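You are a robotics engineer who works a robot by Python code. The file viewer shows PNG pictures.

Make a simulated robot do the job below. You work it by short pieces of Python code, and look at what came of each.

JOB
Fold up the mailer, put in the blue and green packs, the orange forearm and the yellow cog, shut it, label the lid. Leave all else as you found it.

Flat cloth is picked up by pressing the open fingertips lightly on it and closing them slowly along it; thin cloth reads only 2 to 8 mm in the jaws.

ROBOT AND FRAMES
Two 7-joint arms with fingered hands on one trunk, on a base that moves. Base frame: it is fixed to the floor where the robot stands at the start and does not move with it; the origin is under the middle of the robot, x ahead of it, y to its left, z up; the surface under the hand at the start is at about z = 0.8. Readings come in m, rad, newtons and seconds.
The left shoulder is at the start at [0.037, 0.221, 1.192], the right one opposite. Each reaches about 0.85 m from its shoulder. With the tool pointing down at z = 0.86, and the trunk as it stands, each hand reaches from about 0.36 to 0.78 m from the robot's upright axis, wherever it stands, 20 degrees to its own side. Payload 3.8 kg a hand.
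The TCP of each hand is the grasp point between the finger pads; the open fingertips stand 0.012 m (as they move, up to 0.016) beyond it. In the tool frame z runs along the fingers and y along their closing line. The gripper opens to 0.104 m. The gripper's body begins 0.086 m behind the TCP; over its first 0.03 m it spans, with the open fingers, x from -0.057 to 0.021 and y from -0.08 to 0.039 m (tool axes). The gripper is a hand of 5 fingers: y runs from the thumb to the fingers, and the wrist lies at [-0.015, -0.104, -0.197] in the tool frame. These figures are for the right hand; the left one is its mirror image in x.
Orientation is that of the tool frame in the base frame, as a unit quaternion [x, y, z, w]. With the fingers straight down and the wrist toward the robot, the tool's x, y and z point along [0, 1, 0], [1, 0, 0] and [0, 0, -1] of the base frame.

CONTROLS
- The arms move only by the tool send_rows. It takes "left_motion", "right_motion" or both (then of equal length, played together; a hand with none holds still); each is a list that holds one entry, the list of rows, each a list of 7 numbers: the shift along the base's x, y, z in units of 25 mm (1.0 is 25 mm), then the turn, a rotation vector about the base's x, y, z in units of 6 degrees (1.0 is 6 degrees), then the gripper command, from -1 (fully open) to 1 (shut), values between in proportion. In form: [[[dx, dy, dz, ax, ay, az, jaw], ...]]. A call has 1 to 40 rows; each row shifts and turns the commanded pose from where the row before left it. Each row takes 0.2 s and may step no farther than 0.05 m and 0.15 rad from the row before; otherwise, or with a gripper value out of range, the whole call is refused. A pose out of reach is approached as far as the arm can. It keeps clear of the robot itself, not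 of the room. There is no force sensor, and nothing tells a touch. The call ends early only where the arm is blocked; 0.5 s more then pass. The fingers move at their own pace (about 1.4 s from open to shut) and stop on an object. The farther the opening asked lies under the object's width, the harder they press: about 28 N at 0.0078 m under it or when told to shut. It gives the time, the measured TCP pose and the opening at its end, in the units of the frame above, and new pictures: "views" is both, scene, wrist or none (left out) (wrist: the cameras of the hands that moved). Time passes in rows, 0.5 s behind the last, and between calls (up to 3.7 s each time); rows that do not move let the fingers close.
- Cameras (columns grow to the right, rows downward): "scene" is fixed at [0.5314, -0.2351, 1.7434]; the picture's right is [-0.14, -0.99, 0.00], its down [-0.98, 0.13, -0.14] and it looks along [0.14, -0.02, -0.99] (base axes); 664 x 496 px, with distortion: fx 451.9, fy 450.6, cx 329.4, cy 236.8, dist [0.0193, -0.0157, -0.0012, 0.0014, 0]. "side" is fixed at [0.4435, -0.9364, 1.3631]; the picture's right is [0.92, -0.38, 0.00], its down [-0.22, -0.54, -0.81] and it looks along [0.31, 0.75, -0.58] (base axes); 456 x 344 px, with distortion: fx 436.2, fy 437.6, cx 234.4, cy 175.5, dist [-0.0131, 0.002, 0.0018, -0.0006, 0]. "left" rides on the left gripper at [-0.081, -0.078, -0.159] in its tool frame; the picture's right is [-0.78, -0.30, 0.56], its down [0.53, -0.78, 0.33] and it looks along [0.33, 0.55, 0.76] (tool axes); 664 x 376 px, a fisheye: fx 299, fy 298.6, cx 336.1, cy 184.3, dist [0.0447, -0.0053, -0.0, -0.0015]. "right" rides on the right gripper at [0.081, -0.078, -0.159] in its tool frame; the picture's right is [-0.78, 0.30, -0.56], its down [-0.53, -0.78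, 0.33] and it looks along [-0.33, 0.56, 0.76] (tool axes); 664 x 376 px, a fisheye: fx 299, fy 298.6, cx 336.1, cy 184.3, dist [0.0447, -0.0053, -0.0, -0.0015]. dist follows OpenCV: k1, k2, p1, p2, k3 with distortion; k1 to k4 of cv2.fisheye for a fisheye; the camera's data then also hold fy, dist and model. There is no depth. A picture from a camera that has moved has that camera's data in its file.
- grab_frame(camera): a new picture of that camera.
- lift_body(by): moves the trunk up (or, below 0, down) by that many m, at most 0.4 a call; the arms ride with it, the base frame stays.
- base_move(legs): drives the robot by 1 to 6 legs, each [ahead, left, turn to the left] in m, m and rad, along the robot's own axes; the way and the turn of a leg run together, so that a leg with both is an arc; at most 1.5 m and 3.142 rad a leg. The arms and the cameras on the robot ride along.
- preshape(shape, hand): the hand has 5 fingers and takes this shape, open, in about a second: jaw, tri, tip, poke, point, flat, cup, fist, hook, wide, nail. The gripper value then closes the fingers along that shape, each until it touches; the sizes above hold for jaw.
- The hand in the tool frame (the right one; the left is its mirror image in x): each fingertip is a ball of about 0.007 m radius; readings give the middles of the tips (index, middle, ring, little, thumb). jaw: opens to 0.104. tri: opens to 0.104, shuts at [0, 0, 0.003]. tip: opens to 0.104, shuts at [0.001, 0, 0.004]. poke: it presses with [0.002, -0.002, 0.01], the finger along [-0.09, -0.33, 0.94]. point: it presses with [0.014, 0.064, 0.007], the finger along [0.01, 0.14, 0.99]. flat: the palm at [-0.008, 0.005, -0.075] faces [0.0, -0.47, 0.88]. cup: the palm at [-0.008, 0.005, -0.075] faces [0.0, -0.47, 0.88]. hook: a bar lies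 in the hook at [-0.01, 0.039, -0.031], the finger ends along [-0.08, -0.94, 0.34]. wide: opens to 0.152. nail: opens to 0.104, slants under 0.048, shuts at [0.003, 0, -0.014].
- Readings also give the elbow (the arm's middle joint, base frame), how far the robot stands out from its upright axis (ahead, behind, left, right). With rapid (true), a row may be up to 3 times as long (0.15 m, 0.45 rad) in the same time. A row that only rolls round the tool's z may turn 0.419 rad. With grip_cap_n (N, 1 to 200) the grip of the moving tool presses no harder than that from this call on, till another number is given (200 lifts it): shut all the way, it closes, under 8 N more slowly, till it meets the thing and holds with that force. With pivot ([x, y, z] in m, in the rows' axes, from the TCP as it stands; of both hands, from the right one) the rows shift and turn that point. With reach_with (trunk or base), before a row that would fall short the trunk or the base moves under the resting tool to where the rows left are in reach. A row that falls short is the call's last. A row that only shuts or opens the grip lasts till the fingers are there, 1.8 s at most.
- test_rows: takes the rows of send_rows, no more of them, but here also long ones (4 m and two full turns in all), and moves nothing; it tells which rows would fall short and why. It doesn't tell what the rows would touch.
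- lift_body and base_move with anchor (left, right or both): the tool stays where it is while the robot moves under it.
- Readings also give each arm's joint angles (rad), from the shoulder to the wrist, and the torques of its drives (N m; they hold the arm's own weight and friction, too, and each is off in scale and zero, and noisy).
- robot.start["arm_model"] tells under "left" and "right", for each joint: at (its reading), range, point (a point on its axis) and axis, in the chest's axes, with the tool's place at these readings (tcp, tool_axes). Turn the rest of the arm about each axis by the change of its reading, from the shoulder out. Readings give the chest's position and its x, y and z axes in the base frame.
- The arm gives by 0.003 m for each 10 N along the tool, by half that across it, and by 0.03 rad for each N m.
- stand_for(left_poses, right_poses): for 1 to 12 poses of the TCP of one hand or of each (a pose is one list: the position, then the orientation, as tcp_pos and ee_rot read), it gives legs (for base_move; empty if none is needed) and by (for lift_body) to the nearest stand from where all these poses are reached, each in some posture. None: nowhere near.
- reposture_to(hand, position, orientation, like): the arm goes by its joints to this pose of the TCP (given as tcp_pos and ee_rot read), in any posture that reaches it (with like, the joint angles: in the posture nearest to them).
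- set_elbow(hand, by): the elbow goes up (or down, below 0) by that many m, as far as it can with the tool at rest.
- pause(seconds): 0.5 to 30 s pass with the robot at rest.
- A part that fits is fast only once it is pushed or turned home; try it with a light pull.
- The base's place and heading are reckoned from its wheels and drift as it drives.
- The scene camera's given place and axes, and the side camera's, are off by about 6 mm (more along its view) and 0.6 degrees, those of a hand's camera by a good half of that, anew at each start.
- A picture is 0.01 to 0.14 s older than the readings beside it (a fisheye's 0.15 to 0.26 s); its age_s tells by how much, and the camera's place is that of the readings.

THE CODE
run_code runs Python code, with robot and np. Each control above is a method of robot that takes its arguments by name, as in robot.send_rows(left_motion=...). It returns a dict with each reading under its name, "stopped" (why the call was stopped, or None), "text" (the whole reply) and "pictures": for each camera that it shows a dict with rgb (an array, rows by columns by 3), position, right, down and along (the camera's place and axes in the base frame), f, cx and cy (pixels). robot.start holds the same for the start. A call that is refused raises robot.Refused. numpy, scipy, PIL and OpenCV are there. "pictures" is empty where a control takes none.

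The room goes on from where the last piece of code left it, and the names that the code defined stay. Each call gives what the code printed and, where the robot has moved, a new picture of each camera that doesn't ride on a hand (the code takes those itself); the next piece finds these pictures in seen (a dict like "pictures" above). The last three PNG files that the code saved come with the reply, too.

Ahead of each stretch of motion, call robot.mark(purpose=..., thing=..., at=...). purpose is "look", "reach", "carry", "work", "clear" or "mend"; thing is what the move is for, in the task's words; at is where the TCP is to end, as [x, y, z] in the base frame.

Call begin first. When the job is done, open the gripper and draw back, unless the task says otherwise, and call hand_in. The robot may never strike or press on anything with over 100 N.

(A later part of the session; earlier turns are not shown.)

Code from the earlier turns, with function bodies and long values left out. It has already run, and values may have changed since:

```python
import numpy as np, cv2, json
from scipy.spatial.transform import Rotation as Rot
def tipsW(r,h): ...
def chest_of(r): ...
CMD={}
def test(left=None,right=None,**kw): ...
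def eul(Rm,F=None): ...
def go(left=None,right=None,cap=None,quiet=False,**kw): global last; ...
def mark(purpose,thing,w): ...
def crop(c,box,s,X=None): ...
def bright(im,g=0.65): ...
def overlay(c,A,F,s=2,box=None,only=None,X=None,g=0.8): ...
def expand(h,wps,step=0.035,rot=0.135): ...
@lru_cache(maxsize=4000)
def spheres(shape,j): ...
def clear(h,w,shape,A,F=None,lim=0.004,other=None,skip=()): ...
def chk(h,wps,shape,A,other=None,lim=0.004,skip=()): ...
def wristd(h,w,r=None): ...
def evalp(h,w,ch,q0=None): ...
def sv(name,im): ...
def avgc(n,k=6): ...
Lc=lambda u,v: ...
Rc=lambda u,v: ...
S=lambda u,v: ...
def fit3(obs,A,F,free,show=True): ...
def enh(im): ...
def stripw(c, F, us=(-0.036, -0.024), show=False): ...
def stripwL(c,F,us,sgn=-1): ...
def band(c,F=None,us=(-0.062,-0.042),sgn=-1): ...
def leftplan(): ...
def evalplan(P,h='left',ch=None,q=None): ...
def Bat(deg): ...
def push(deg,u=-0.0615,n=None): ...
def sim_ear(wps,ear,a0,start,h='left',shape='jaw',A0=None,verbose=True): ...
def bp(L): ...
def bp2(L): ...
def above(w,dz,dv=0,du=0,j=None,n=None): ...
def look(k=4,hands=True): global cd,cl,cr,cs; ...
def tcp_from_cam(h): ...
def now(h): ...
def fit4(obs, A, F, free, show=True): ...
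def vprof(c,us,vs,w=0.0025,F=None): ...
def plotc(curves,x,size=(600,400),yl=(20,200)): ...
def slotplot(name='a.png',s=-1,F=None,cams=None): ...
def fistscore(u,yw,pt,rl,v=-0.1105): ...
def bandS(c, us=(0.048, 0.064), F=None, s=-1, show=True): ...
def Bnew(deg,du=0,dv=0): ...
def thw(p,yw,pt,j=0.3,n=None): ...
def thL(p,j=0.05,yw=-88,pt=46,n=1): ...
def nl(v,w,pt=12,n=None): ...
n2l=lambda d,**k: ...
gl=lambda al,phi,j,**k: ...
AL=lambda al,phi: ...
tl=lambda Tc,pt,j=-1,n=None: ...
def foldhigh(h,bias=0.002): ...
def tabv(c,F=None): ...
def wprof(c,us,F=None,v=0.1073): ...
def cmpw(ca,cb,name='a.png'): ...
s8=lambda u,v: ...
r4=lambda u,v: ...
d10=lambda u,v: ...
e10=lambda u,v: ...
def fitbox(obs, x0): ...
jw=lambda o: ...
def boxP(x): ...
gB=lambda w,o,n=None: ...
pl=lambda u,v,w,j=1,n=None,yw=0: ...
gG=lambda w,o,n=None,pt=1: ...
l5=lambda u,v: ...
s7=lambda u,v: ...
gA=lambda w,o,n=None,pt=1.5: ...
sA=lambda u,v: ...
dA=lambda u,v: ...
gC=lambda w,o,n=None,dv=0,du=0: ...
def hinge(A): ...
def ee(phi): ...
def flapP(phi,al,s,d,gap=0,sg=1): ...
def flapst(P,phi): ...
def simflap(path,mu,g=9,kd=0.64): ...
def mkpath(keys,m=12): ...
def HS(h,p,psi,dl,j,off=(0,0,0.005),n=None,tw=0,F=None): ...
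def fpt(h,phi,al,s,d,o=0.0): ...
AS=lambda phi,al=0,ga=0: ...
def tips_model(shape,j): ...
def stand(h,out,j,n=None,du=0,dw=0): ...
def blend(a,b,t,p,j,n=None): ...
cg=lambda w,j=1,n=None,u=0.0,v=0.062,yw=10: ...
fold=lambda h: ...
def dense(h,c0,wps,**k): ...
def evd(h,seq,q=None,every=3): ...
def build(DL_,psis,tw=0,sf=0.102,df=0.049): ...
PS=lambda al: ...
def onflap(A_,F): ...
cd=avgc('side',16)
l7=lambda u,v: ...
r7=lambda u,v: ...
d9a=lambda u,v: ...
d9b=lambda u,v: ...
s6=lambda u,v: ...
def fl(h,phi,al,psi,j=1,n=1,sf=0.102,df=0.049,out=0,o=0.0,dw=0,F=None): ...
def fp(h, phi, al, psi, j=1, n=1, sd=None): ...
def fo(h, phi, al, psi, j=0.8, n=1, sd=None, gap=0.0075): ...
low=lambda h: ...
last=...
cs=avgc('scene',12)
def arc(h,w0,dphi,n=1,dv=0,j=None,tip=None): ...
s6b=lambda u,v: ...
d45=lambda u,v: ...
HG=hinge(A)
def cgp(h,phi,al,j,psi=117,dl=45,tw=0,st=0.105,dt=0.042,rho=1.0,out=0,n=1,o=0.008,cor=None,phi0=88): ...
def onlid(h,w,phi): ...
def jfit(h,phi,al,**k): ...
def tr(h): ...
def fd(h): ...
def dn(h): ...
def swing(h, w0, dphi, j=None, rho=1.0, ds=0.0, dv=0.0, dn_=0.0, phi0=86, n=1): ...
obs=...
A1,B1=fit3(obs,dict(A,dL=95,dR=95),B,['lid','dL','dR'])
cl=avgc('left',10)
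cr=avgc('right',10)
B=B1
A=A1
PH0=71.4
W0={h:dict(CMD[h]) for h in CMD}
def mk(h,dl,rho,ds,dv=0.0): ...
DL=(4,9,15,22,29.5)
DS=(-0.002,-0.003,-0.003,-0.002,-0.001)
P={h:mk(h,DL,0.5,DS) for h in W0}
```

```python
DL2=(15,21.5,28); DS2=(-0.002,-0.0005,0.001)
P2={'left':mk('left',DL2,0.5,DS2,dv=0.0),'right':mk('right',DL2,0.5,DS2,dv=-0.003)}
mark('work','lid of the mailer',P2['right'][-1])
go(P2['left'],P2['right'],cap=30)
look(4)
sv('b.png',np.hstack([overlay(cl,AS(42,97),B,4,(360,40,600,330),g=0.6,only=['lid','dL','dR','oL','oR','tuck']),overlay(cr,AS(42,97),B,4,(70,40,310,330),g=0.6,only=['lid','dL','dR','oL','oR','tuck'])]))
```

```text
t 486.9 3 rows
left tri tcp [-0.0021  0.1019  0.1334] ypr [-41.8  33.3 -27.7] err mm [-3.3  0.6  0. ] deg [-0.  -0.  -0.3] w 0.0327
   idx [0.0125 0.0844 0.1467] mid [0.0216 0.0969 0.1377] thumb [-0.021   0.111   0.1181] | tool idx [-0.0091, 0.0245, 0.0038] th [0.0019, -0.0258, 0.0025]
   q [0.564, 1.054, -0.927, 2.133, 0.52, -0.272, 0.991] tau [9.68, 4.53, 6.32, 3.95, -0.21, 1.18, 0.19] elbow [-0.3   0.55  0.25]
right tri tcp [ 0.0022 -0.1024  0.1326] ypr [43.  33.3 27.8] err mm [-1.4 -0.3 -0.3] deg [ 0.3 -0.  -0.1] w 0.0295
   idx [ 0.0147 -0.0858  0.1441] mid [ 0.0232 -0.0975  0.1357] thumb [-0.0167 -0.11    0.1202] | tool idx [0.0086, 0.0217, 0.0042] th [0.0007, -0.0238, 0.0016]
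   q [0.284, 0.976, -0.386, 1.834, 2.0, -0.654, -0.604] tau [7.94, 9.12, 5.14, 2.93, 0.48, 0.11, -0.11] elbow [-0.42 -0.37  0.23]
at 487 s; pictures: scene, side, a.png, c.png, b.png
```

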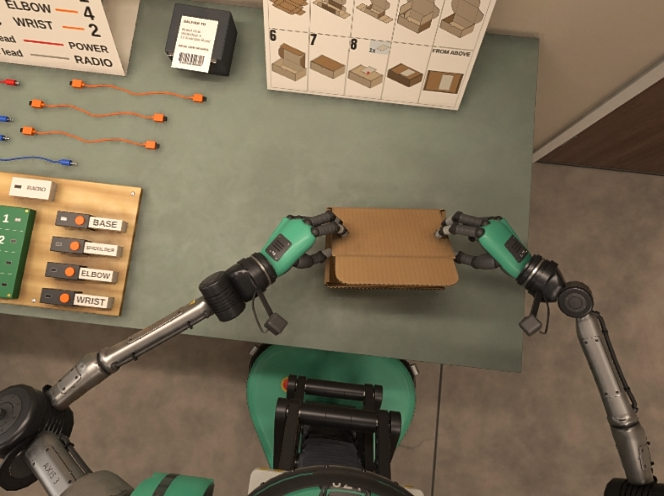

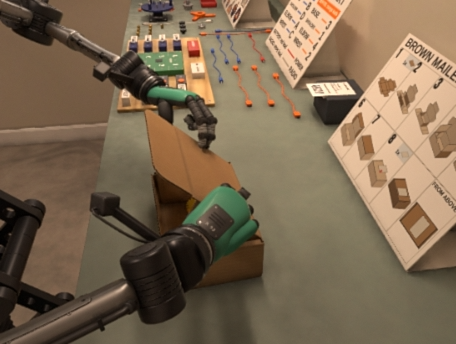

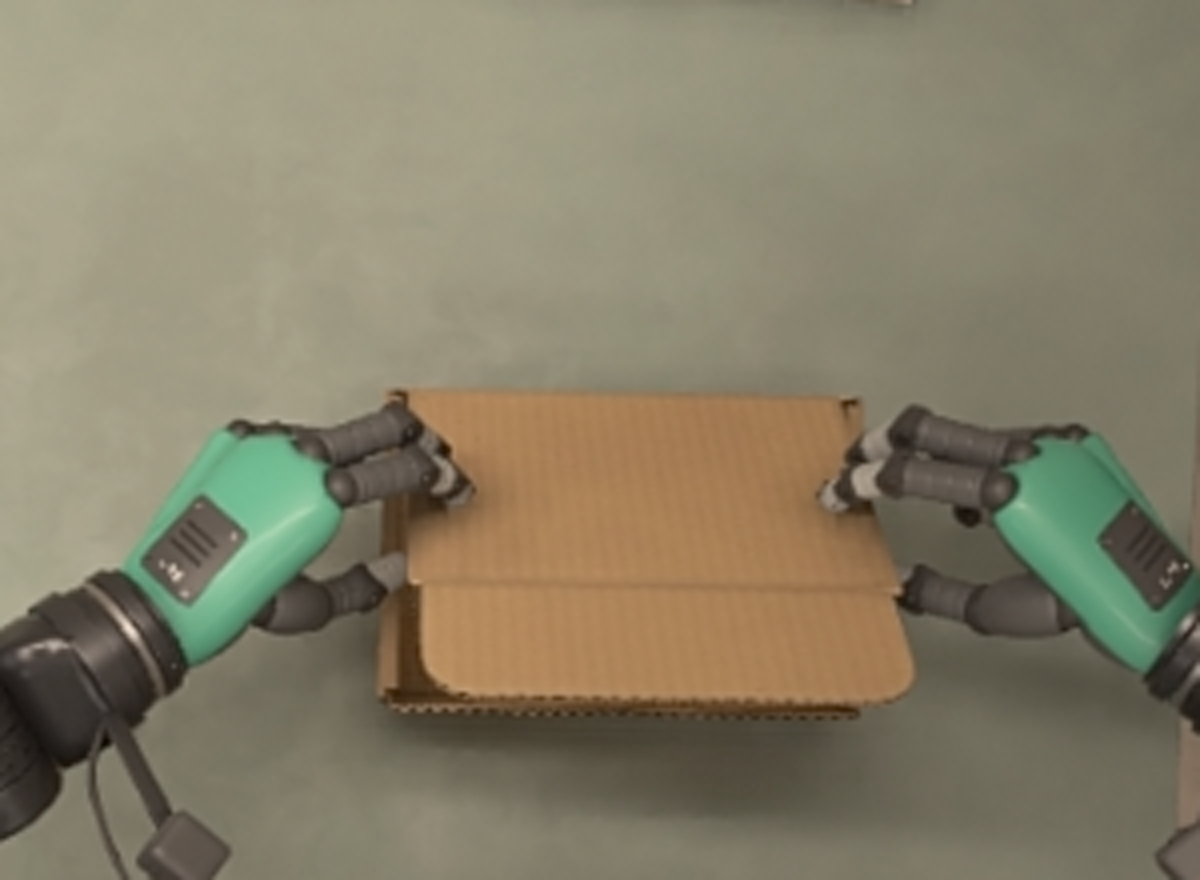

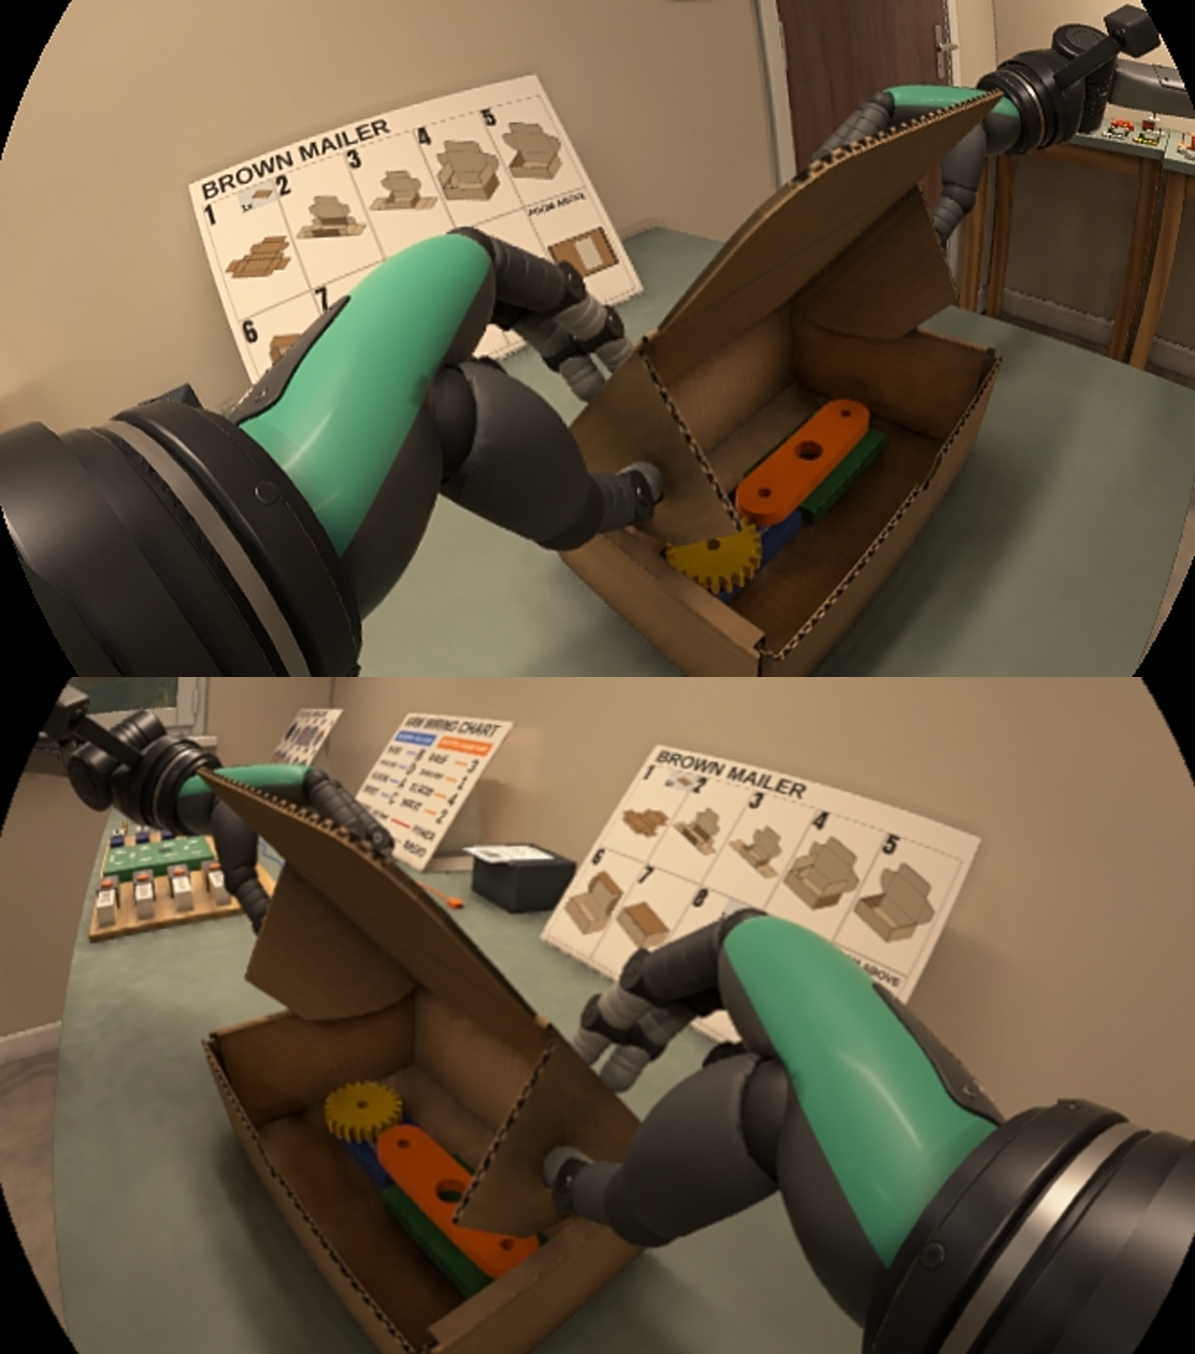

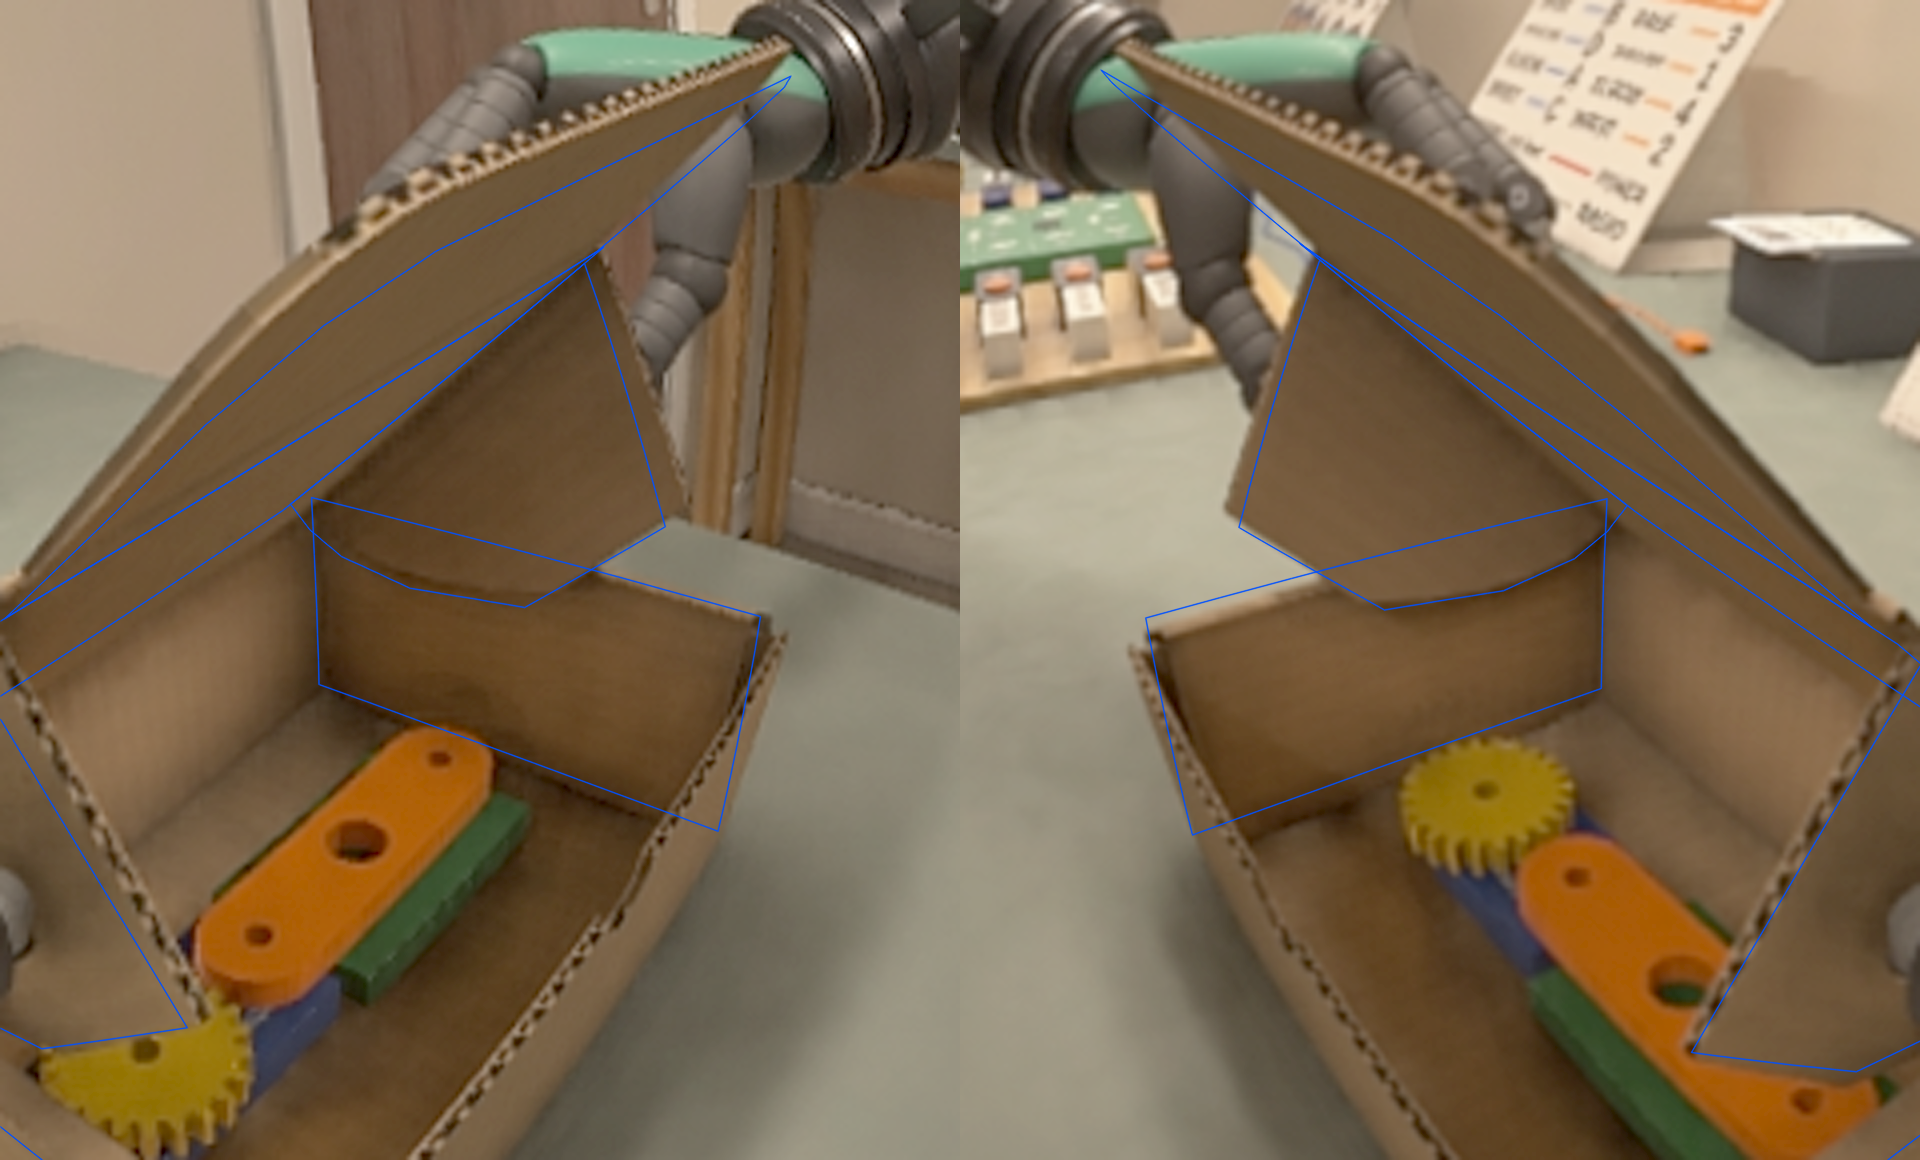

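```python
obs=[(cs,'lid',(0.293,0.1045),S(409,582)),(cs,'lid',(0.293,-0.1045),S(900,594)),
(cl,'dL',(0.2645,0.17),Lc(739,528)),(cl,'lid',(0.293,0.1045),Lc(650,336)),(cl,'dR',(0.2645,-0.17),Lc(957,302)),(cl,'oR',(-0.0755,-0.191),Lc(994,351)),(cl,'oL',(-0.0755,0.191),Lc(757,652)),(cl,'front',(-0.149,0.1125),Lc(768,659)),(cl,'front',(-0.149,-0.1125),Lc(1001,358)),
(cr,'dR',(0.2645,-0.17),Rc(455,1222)),(cr,'lid',(0.293,-0.1045),Rc(545,1023)),(cr,'dL',(0.2645,0.17),Rc(247,977)),(cr,'oL',(-0.0755,0.191),Rc(212,1034)),(cr,'front',(-0.149,0.1125),Rc(204,1042)),
(cs,'oL',(-0.0755,0.191),S(379,696)),(cs,'oL',(0.0755,0.191),S(387,392)),(cs,'oR',(0.0755,-0.191),S(861,400)),(cs,'front',(-0.149,0.1125),S(387,708)),(cs,'front',(-0.149,-0.1125),S(859,715)),(cs,'lid',(0.148,-0.1045),S(838,396)),(cs,'lid',(0.148,0.1045),S(410,390)),
(cs,'tuck',(0.363,0),S(665,700))]
A1,B1=fit3(obs,dict(A,dL=95,dR=95,lid=50,tuck=0),B,['lid','dL','dR','front','back','tuck'])
print(B.b(np.r_[B1.cen,0.799]), 'phi',180-A1['back']-A1['lid'],hinge(A1))
sv('a.png',overlay(cs,A1,B1,5,(300,190,480,310),only=['lid','front','oL','oR','tuck','sL','sR']))
sv('b.png',np.hstack([overlay(cl,A1,B1,4,(340,40,580,376),g=0.6,only=['lid','dL','dR','oL','oR','tuck','front']),overlay(cr,A1,B1,4,(90,40,330,376),g=0.6,only=['lid','dL','dR','oL','oR','tuck','front'])]))
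for h in ('left','right'):
    T=B1.b(tipsW(last,h)); e1,e2=ee(180-A1['back']-A1['lid']); q=T[:,[0,2]]-hinge(A1); print(h,np.c_[q@e1,T[:,1],q@e2][[0,1,4]].round(4).tolist())
```

```text
cen [ 0.62   -0.3593] yaw -9.02 {'lid': 45.9, 'dL': 96.0, 'dR': 94.7, 'front': 84.8, 'back': 89.4, 'tuck': 4.5} res [ 1.3 -2.   1.  -2.1  1.1  0.3 -4.8  2.8  0.4 -2.  -0.6 -1.1 -1.4  2.6  3.2 -1.6 -1.  -2.5 -2.8  1.7  2.1  1.7 -2.5  0.5 -2.5 -3.3 -1.7 -5.2  1.3 -0.9  1.1
 -1.9  1.5 -1.1  1.3 -1.2  1.  -0.1  1.1  0.3  1.5 -0.7  2.5  0.5]
[-0.0016 -0.0012  0.    ] phi 44.6142660991096 [0.0744 0.0755]
left [[0.093, 0.0856, -0.0082], [0.0803, 0.0982, -0.0081], [0.0969, 0.1121, 0.0358]]
right [[0.0894, -0.0846, -0.008], [0.0775, -0.0962, -0.0081], [0.0949, -0.1088, 0.031]]
at 487 s; pictures: a.png, b.png
```

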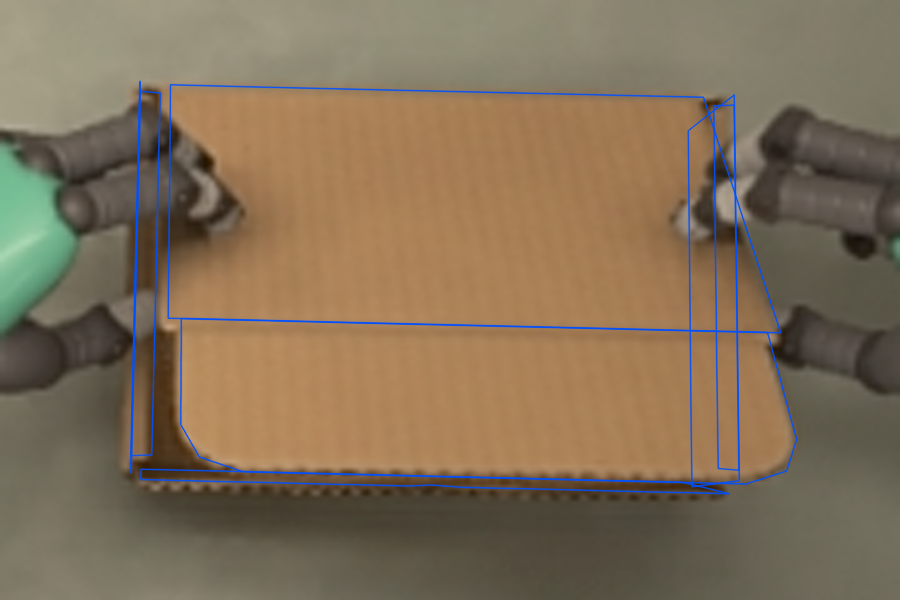

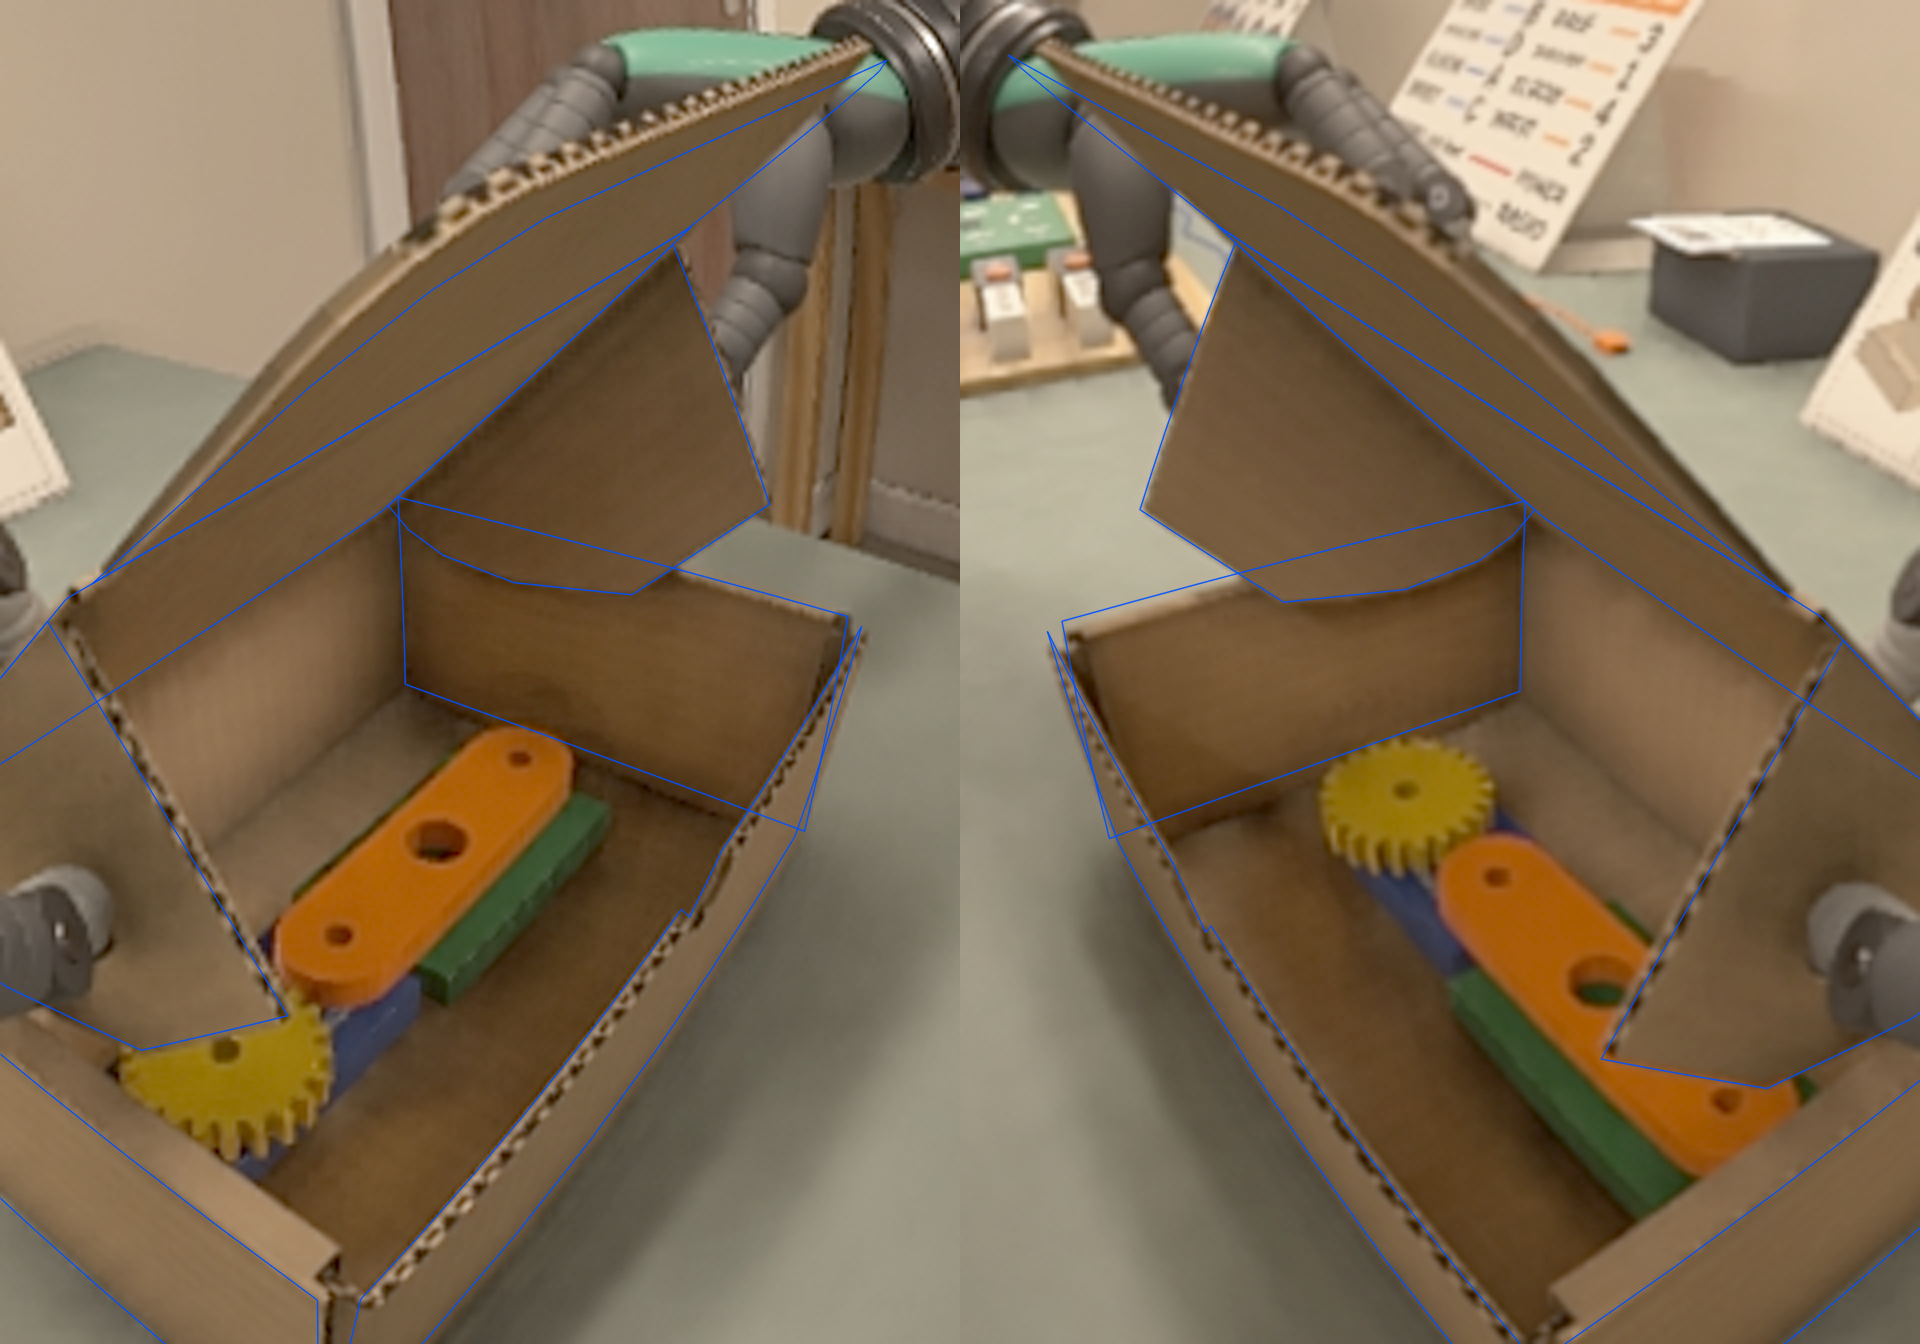

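```python
B=B1; A=dict(A1,tuck=0); HG=hinge(A); PH=44.6
nm,X,r=spheres('tri',0.0)
print([(n_,np.round(x*1000).astype(int).tolist(),int(rr*1000)) for n_,x,rr in zip(nm,X,r)])
def tkp(phi,ga,a,v=-0.015,o=0.008):
    e1,e2=ee(phi); g=np.radians(ga); uw=HG+(0.145+a*np.cos(g)+o*np.sin(g))*e1+(a*np.sin(g)-o*np.cos(g))*e2
    return np.array([uw[0],v,uw[1]])
def ORI(yaw,pitch,roll=0):
    R0=np.array([[0,1,0],[1,0,0],[0,0,-1.0]])
    return B.R@Rot.from_euler('z',yaw,degrees=True).as_matrix()@Rot.from_euler('y',-pitch,degrees=True).as_matrix()@Rot.from_euler('x',roll,degrees=True).as_matrix()@R0
def TP(p,yaw,pitch,roll,j,n=None,cor=(0,0,0)):
    Rm=ORI(yaw,pitch,roll); th=tips_model('tri',j)[4]
    return dict(p=B.w(np.array(p)+cor)-Rm@th,R=Rm,j=j,n=n,off=th)
print(eul(ORI(20,10,15)))
ch=chest_of(last)
for yaw,roll in ((0,0),(0,20),(15,10),(15,25),(25,20)):
    print('yaw,roll',yaw,roll); q=None
    for phi,ga,a,pt,j in ((PH,0,0.06,-10,-0.3),(PH,45,0.056,0,-0.3),(PH,99,0.05,15,-0.2),(30,99,0.05,29,-0.2),(20,99,0.05,39,-0.2)):
        w=TP(tkp(phi,ga,a),yaw,pt,roll,j); e=evalp('right',w,ch,q); q=e[3]
        print('  ',phi,ga,f'e{e[0]*1000:.0f} m{e[1]:.2f} j{e[2]} wd{wristd("right",w):.2f}',np.round(q,2),onlid('right',w,phi).round(3).tolist(),clear('right',w,'tri',AS(phi,90,ga),other=(CMD['left'],'tri')))
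```

```text
[('idxP', [14, 30, -81], 10), ('idxP', [13, 32, -72], 9), ('idxP', [13, 33, -62], 9), ('idxP', [12, 35, -53], 9), ('idxP', [12, 37, -43], 9), ('idxP', [11, 38, -34], 9), ('idxM', [11, 38, -34], 9), ('idxM', [10, 38, -25], 8), ('idxM', [10, 37, -16], 8), ('idxM', [9, 37, -7], 8), ('idxT', [9, 37, -7], 8), ('idxT', [9, 35, -1], 7), ('idxT', [8, 32, 6], 7), ('palm', [14, 30, -81], 13), ('palm', [13, 19, -88], 13), ('palm', [11, 9, -94], 15), ('palm', [10, -2, -101], 16), ('palm', [9, -13, -108], 17), ('palm', [7, -24, -115], 18), ('palm', [6, -34, -121], 19), ('palm', [5, -45, -128], 20), ('midP', [-11, 36, -80], 10), ('midP', [-11, 39, -70], 9), ('midP', [-10, 42, -61], 9), ('midP', [-10, 45, -51], 9), ('midP', [-10, 47, -42], 9), ('midP', [-9, 50, -32], 9), ('midM', [-9, 50, -32], 9), ('midM', [-9, 48, -22], 8), ('midM', [-9, 45, -13], 8), ('midM', [-8, 42, -3], 8), ('midT', [-8, 42, -3], 8), ('midT', [-8, 37, 1], 7), ('midT', [-8, 32, 6], 7), ('palm', [-11, 36, -80], 13), ('palm', [-11, 24, -87], 13), ('palm', [-11, 13, -94], 15), ('palm', [-12, 1, -101], 16), ('palm', [-12, -10, -107], 17), ('palm', [-12, -22, -114], 18), ('palm', [-12, -33, -121], 19), ('palm', [-13, -45, -128], 20), ('ringP', [-31, 31, -86], 10), ('ringP', [-30, 29, -76], 9), ('ringP', [-29, 26, -67], 9), ('ringP', [-28, 24, -57], 9), ('ringP', [-26, 21, -47], 9), ('ringP', [-25, 19, -37], 9), ('ringM', [-25, 19, -37], 9), ('ringM', [-24, 9, -39], 8), ('ringM', [-23, -1, -41], 8), ('ringM', [-22, -11, -43], 8), ('ringT', [-22, -11, -43], 8), ('ringT', [-23, -10, -49], 7), ('ringT', [-24, -9, -56], 7), ('palm', [-31, 31, -86], 13), ('palm', [-30, 20, -92], 13), ('palm', [-30, 9, -98], 15), ('palm', [-29, -2, -104], 16), ('palm', [-29, -12, -110], 17), ('palm', [-28, -23, -116], 18), ('palm',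 [-27, -34, -122], 19), ('palm', [-27, -45, -128], 20), ('litP', [-48, 24, -94], 10), ('litP', [-46, 22, -85], 9), ('litP', [-44, 21, -77], 9), ('litP', [-43, 19, -68], 9), ('litP', [-41, 17, -59], 9), ('litP', [-39, 16, -51], 9), ('litM', [-39, 16, -51], 9), ('litM', [-38, 9, -50], 8), ('litM', [-37, 1, -50], 8), ('litM', [-35, -6, -50], 8), ('litT', [-35, -6, -50], 8), ('litT', [-36, -7, -56], 7), ('litT', [-37, -9, -62], 7), ('palm', [-48, 24, -94], 13), ('palm', [-47, 14, -99], 13), ('palm', [-45, 4, -104], 15), ('palm', [-44, -6, -109], 16), ('palm', [-43, -15, -113], 17), ('palm', [-41, -25, -118], 18), ('palm', [-40, -35, -123], 19), ('palm', [-39, -45, -128], 20), ('thB', [5, -28, -91], 17), ('thB', [4, -30, -81], 15), ('thB', [4, -32, -71], 14), ('thB', [3, -34, -61], 13), ('thB', [3, -36, -51], 12), ('thP', [3, -36, -51], 11), ('thP', [2, -38, -42], 10), ('thP', [2, -40, -34], 9), ('thP', [2, -41, -26], 9), ('thP', [1, -43, -18], 9), ('thT', [1, -43, -18], 9), ('thT', [1, -40, -11], 8), ('thT', [0, -37, -4], 8), ('thT', [0, -34, 3], 8), ('wrist', [-15, -58, -147], 38), ('wrist', [-15, -70, -160], 39), ('wrist', [-15, -81, -172], 41), ('wrist', [-15, -92, -184], 43), ('wrist', [-15, -104, -197], 45), ('cam', [85, -85, -168], 27), ('stalk', [85, -85, -168], 10), ('stalk', [68, -86, -170], 10), ('stalk', [51, -87, -173], 10), ('stalk', [34, -88, -175], 10), ('stalk', [17, -89, -178], 10), ('stalk', [0, -90, -180], 10)]
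[22.7 10.3 14.8]
yaw,roll 0 0
   44.6 0 e0 m0.22 j5 wd0.37 [ 1.22  0.62 -0.99  2.05  0.93 -1.79  1.05] [[0.136, 0.006, 0.053], [0.136, 0.023, 0.053]] ['tuck:thT -1']
   44.6 45 e0 m0.25 j3 wd0.32 [ 1.09  0.72 -1.05  2.26  0.69 -1.69  1.14] [[0.13, 0.006, 0.022], [0.13, 0.023, 0.022]] ['tuck:thT -1']
   44.6 99 e0 m0.17 j3 wd0.30 [ 0.76  0.72 -0.99  2.34  0.19 -1.53  1.09] [[0.104, 0.007, 0.015], [0.104, 0.023, 0.015]] ['tuck:thT -1']
   30 99 e0 m0.11 j3 wd0.28 [ 0.34  0.71 -0.92  2.4  -0.35 -1.3   1.08] [[0.104, 0.007, 0.014], [0.104, 0.023, 0.014]] ['tuck:thT -1']
   20 99 e0 m0.17 j3 wd0.30 [ 0.08  0.67 -0.85  2.34 -0.75 -1.06  1.18] [[0.104, 0.006, 0.014], [0.104, 0.023, 0.014]] ['front:thT -7', 'tuck:thT -1']
yaw,roll 0 20
   44.6 0 e0 m0.40 j3 wd0.36 [ 1.07  0.81 -0.86  2.12  1.09 -1.48  1.12] [[0.138, 0.006, 0.056], [0.135, 0.022, 0.051]] ['tuck:thT -1']
   44.6 45 e0 m0.20 j3 wd0.31 [ 0.91  0.94 -0.89  2.31  0.85 -1.29  1.2 ] [[0.132, 0.006, 0.025], [0.128, 0.022, 0.02]] ['tuck:thT -1']
   44.6 99 e0 m0.15 j3 wd0.29 [ 0.59  0.94 -0.81  2.36  0.39 -1.07  1.2 ] [[0.107, 0.006, 0.016], [0.102, 0.022, 0.013]] ['lid:ringM -2', 'tuck:ringM -2']
   30 99 e0 m0.11 j3 wd0.28 [ 0.17  0.91 -0.69  2.4  -0.13 -0.82  1.26] [[0.106, 0.006, 0.016], [0.101, 0.022, 0.013]] ['lid:ringM -2', 'tuck:ringM -2']
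   20 99 e0 m0.18 j3 wd0.30 [-0.15  0.75 -0.54  2.33 -0.51 -0.56  1.28] [[0.106, 0.006, 0.016], [0.101, 0.022, 0.013]] ['front:thT -7', 'lid:ringM -2', 'tuck:ringM -2']
yaw,roll 15 10
   44.6 0 e0 m0.46 j5 wd0.38 [ 1.18  0.72 -0.94  2.04  1.13 -1.54  0.83] [[0.141, 0.014, 0.051], [0.136, 0.002, 0.051]] ['tuck:thT -1']
   44.6 45 e0 m0.26 j3 wd0.32 [ 1.02  0.86 -0.96  2.25  0.92 -1.34  0.9 ] [[0.135, 0.015, 0.02], [0.13, 0.001, 0.021]] ['tuck:thT -1']
   44.6 99 e0 m0.19 j3 wd0.30 [ 0.71  0.93 -0.88  2.32  0.53 -1.06  0.91] [[0.109, 0.013, 0.012], [0.104, 0.003, 0.014]] ['lid:ringM 3', 'tuck:thT -1']
   30 99 e0 m0.13 j3 wd0.29 [ 0.29  0.96 -0.75  2.39  0.05 -0.77  1.01] [[0.109, 0.011, 0.013], [0.103, 0.005, 0.014]] ['lid:ringM 1', 'tuck:thT -1']
   20 99 e0 m0.18 j3 wd0.30 [-0.06  0.83 -0.57  2.33 -0.31 -0.5   1.04] [[0.109, 0.009, 0.014], [0.103, 0.006, 0.014]] ['front:thT -7', 'lid:ringM -0', 'tuck:thT -1']
yaw,roll 15 25
   44.6 0 e0 m0.49 j3 wd0.38 [ 1.06  0.82 -0.85  2.02  1.29 -1.35  0.83] [[0.142, 0.014, 0.053], [0.135, 0.001, 0.05]] ['tuck:thT -1']
   44.6 45 e0 m0.30 j3 wd0.33 [ 0.88  0.97 -0.84  2.21  1.12 -1.1   0.85] [[0.136, 0.015, 0.022], [0.129, 0.0, 0.019]] ['tuck:thT -1']
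   44.6 99 e0 m0.27 j3 wd0.32 [ 0.65  1.04 -0.83  2.25  0.82 -0.74  0.84] [[0.111, 0.012, 0.013], [0.102, 0.002, 0.013]] ['lid:ringM -5', 'tuck:ringM -5']
   30 99 e0 m0.23 j3 wd0.31 [ 0.26  1.05 -0.68  2.29  0.37 -0.42  0.95] [[0.111, 0.01, 0.014], [0.101, 0.003, 0.012]] ['lid:litM -7', 'tuck:litM -7']
   20 99 e0 m0.29 j3 wd0.33 [-0.05  0.91 -0.5   2.23  0.17 -0.18  0.85] [[0.111, 0.008, 0.015], [0.101, 0.005, 0.013]] ['front:thT -7', 'lid:litM -9', 'tuck:litM -7']
yaw,roll 25 20
   44.6 0 e0 m0.55 j3 wd0.39 [ 1.13  0.76 -0.89  1.97  1.33 -1.4   0.64] [[0.146, 0.027, 0.048], [0.138, 0.013, 0.048]] ['tuck:thT -1']
   44.6 45 e0 m0.35 j3 wd0.35 [ 0.94  0.91 -0.87  2.16  1.19 -1.15  0.65] [[0.14, 0.028, 0.017], [0.132, 0.013, 0.017]] ['tuck:thT -1']
   44.6 99 e0 m0.31 j3 wd0.33 [ 0.73  1.02 -0.86  2.2   0.99 -0.76  0.59] [[0.115, 0.024, 0.009], [0.105, 0.011, 0.011]] ['lid:ringM -2', 'tuck:ringM -2']
   30 99 e0 m0.26 j3 wd0.32 [ 0.42  1.1  -0.8   2.25  0.63 -0.37  0.68] [[0.115, 0.021, 0.011], [0.104, 0.008, 0.011]] ['lid:ringM -6', 'tuck:ringM -6']
   20 99 e0 m0.32 j3 wd0.34 [ 0.14  1.03 -0.66  2.2   0.36 -0.12  0.71] [[0.115, 0.018, 0.013], [0.104, 0.005, 0.012]] ['front:thT -7', 'lid:ringM -7', 'tuck:ringM -7']
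at 487 s; pictures: none, as the robot has not moved
```

```python
JT=-0.05; YW,RL=8,3; VT=-0.008
def thumb_of(w,h='right'): return B.b(w['p']+w['R']@(tips_model('tri',w['j'])[4]*[1 if h=='right' else -1,1,1]))
c0=dict(CMD['right']); print(thumb_of(c0))
w5=TP(tkp(PH,0,0.058,VT,o=0.012),YW,-6,RL,JT,n=1)
def mid(p,t,j,n):
    Rm=Rot.from_rotvec(Rot.from_matrix(w5['R']@c0['R'].T).as_rotvec()*t).as_matrix()@c0['R']; th=tips_model('tri',j)[4]
    return dict(p=B.w(p)-Rm@th,R=Rm,j=j,n=n,off=th)
TR=[mid((-0.012,-0.128,0.127),0.03,c0['j'],1),mid((-0.026,-0.150,0.160),0.2,0.25,2),mid((-0.050,-0.128,0.222),0.55,0.1,3),mid((-0.062,-0.060,0.248),0.85,JT,3),mid((-0.062,-0.016,0.243),0.98,JT,2),w5]
print(np.degrees(Rot.from_matrix(w5['R']@c0['R'].T).magnitude()))
chk('right',TR,'tri',AS(PH,92,0),other=(CMD['left'],'tri'),lim=0.008)
q=evd('right',expand('right',TR),every=2)
FG=[(0,0.058,-6),(12,0.0555,-4),(25,0.053,-1),(38,0.051,2),(51,0.049,5),(64,0.0475,8),(77,0.046,10),(89,0.045,10.5),(99,0.044,10.5)]
FO=[TP(tkp(PH,g,a,VT),YW,pt,RL,JT,n=1) for g,a,pt in FG]
for (g,a,pt),w in zip(FG,FO): print(g,onlid('right',w,PH).round(3).tolist(),clear('right',w,'tri',AS(PH,90,g),other=(CMD['left'],'tri')))
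test(None,TR+FO[1:])
```

```text
[-0.0139 -0.1083  0.1182]
50.608375167672925
11 ['tuck:thT 3']
0 0 m0.69 j3 dq0.00 [ 0.26  0.95 -0.29  1.83  1.92 -0.74 -0.54] [-0.41 -0.36  0.23]
2 0 m0.56 j3 dq0.14 [ 0.29  1.14 -0.29  1.95  1.8  -0.71 -0.25] [-0.42 -0.39  0.28]
4 0 m0.39 j3 dq0.24 [ 0.53  1.24 -0.43  2.12  1.47 -0.83  0.26] [-0.41 -0.41  0.31]
6 0 m0.31 j3 dq0.17 [ 0.82  1.1  -0.58  2.2   1.23 -1.18  0.59] [-0.36 -0.39  0.3 ]
8 0 m0.32 j3 dq0.15 [ 1.1   0.89 -0.8   2.19  1.09 -1.5   0.82] [-0.29 -0.36  0.31]
10 0 m0.35 j5 dq0.10 [ 1.22  0.7  -0.95  2.12  1.   -1.66  0.95] [-0.24 -0.32  0.31]
11 0 m0.35 j5 dq0.04 [ 1.21  0.68 -0.99  2.11  0.96 -1.66  0.97] [-0.24 -0.31  0.3 ]
0 [[0.149, 0.01, 0.049], [0.147, 0.006, 0.05]] ['tuck:thT -1']
12 [[0.149, 0.01, 0.039], [0.146, 0.006, 0.04]] ['tuck:thT -1']
25 [[0.146, 0.01, 0.03], [0.144, 0.006, 0.031]] ['tuck:thT -1']
38 [[0.143, 0.01, 0.023], [0.14, 0.006, 0.024]] ['tuck:thT -1']
51 [[0.137, 0.01, 0.017], [0.135, 0.006, 0.019]] ['tuck:thT -1']
64 [[0.131, 0.01, 0.014], [0.129, 0.006, 0.015]] ['tuck:thT -1']
77 [[0.123, 0.01, 0.011], [0.121, 0.006, 0.012]] ['lid:idxT 3', 'tuck:thT -1']
89 [[0.114, 0.01, 0.01], [0.112, 0.006, 0.011]] ['lid:idxT 2', 'tuck:thT -1']
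99 [[0.106, 0.01, 0.01], [0.104, 0.006, 0.011]] ['lid:idxT 2', 'tuck:thT -1']
20 rows: every row is in reach
right fingertips at the last pose, as now bent (base frame): [[0.613, -0.349, 0.954], [0.612, -0.366, 0.953], [0.574, -0.386, 1.007], [0.572, -0.398, 1.012], [0.568, -0.357, 0.947]]
at 487 s; pictures: scene, side
```

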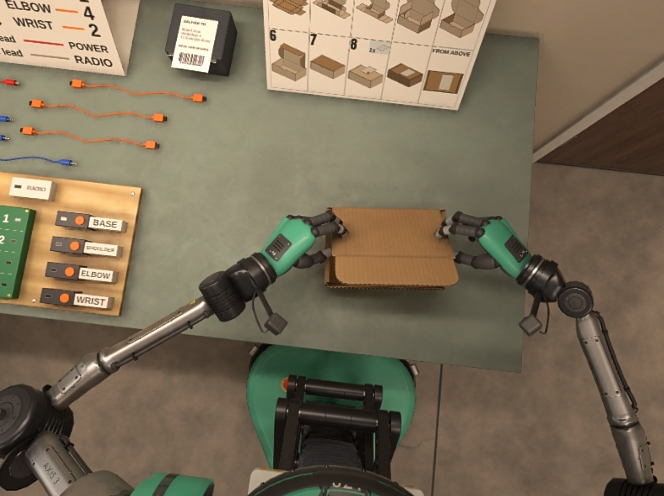

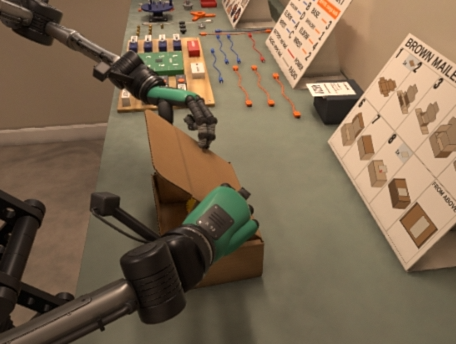

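```python
mark('reach','front tuck of the mailer lid',TR[-2])
go(None,TR[:-1],cap=30)
look(4)
sv('b.png',np.hstack([overlay(cl,A,B,3,(300,0,620,376),g=0.6,only=['lid','dL','dR','oL','oR','tuck','front']),overlay(cd,A,B,5.64,(130,90,300,290),g=0.7,only=['lid','dL','dR','oL','oR','tuck','front'])]))
```

```text
t 489.7 11 rows
right tri tcp [-0.0297 -0.0117  0.2402] ypr [ 8.2 -5.4  4. ] err mm [-3.  -0.8 -2.9] deg [ 0.4  0.  -0. ] w 0.0529
   idx [0.0024 0.0022 0.2336] mid [ 0.0054 -0.0147  0.2328] thumb [-0.0644 -0.0176  0.241 ] | tool idx [0.0087, 0.0342, 0.004] th [-0.0009, -0.0352, 0.0024]
   q [1.155, 0.672, -0.881, 2.135, 0.958, -1.696, 0.925] tau [11.4, 1.83, 6.2, 1.4, -0.51, 0.55, -0.07] elbow [-0.25 -0.31  0.29]
at 490 s; pictures: scene, side, a.png, c.png, b.png
```

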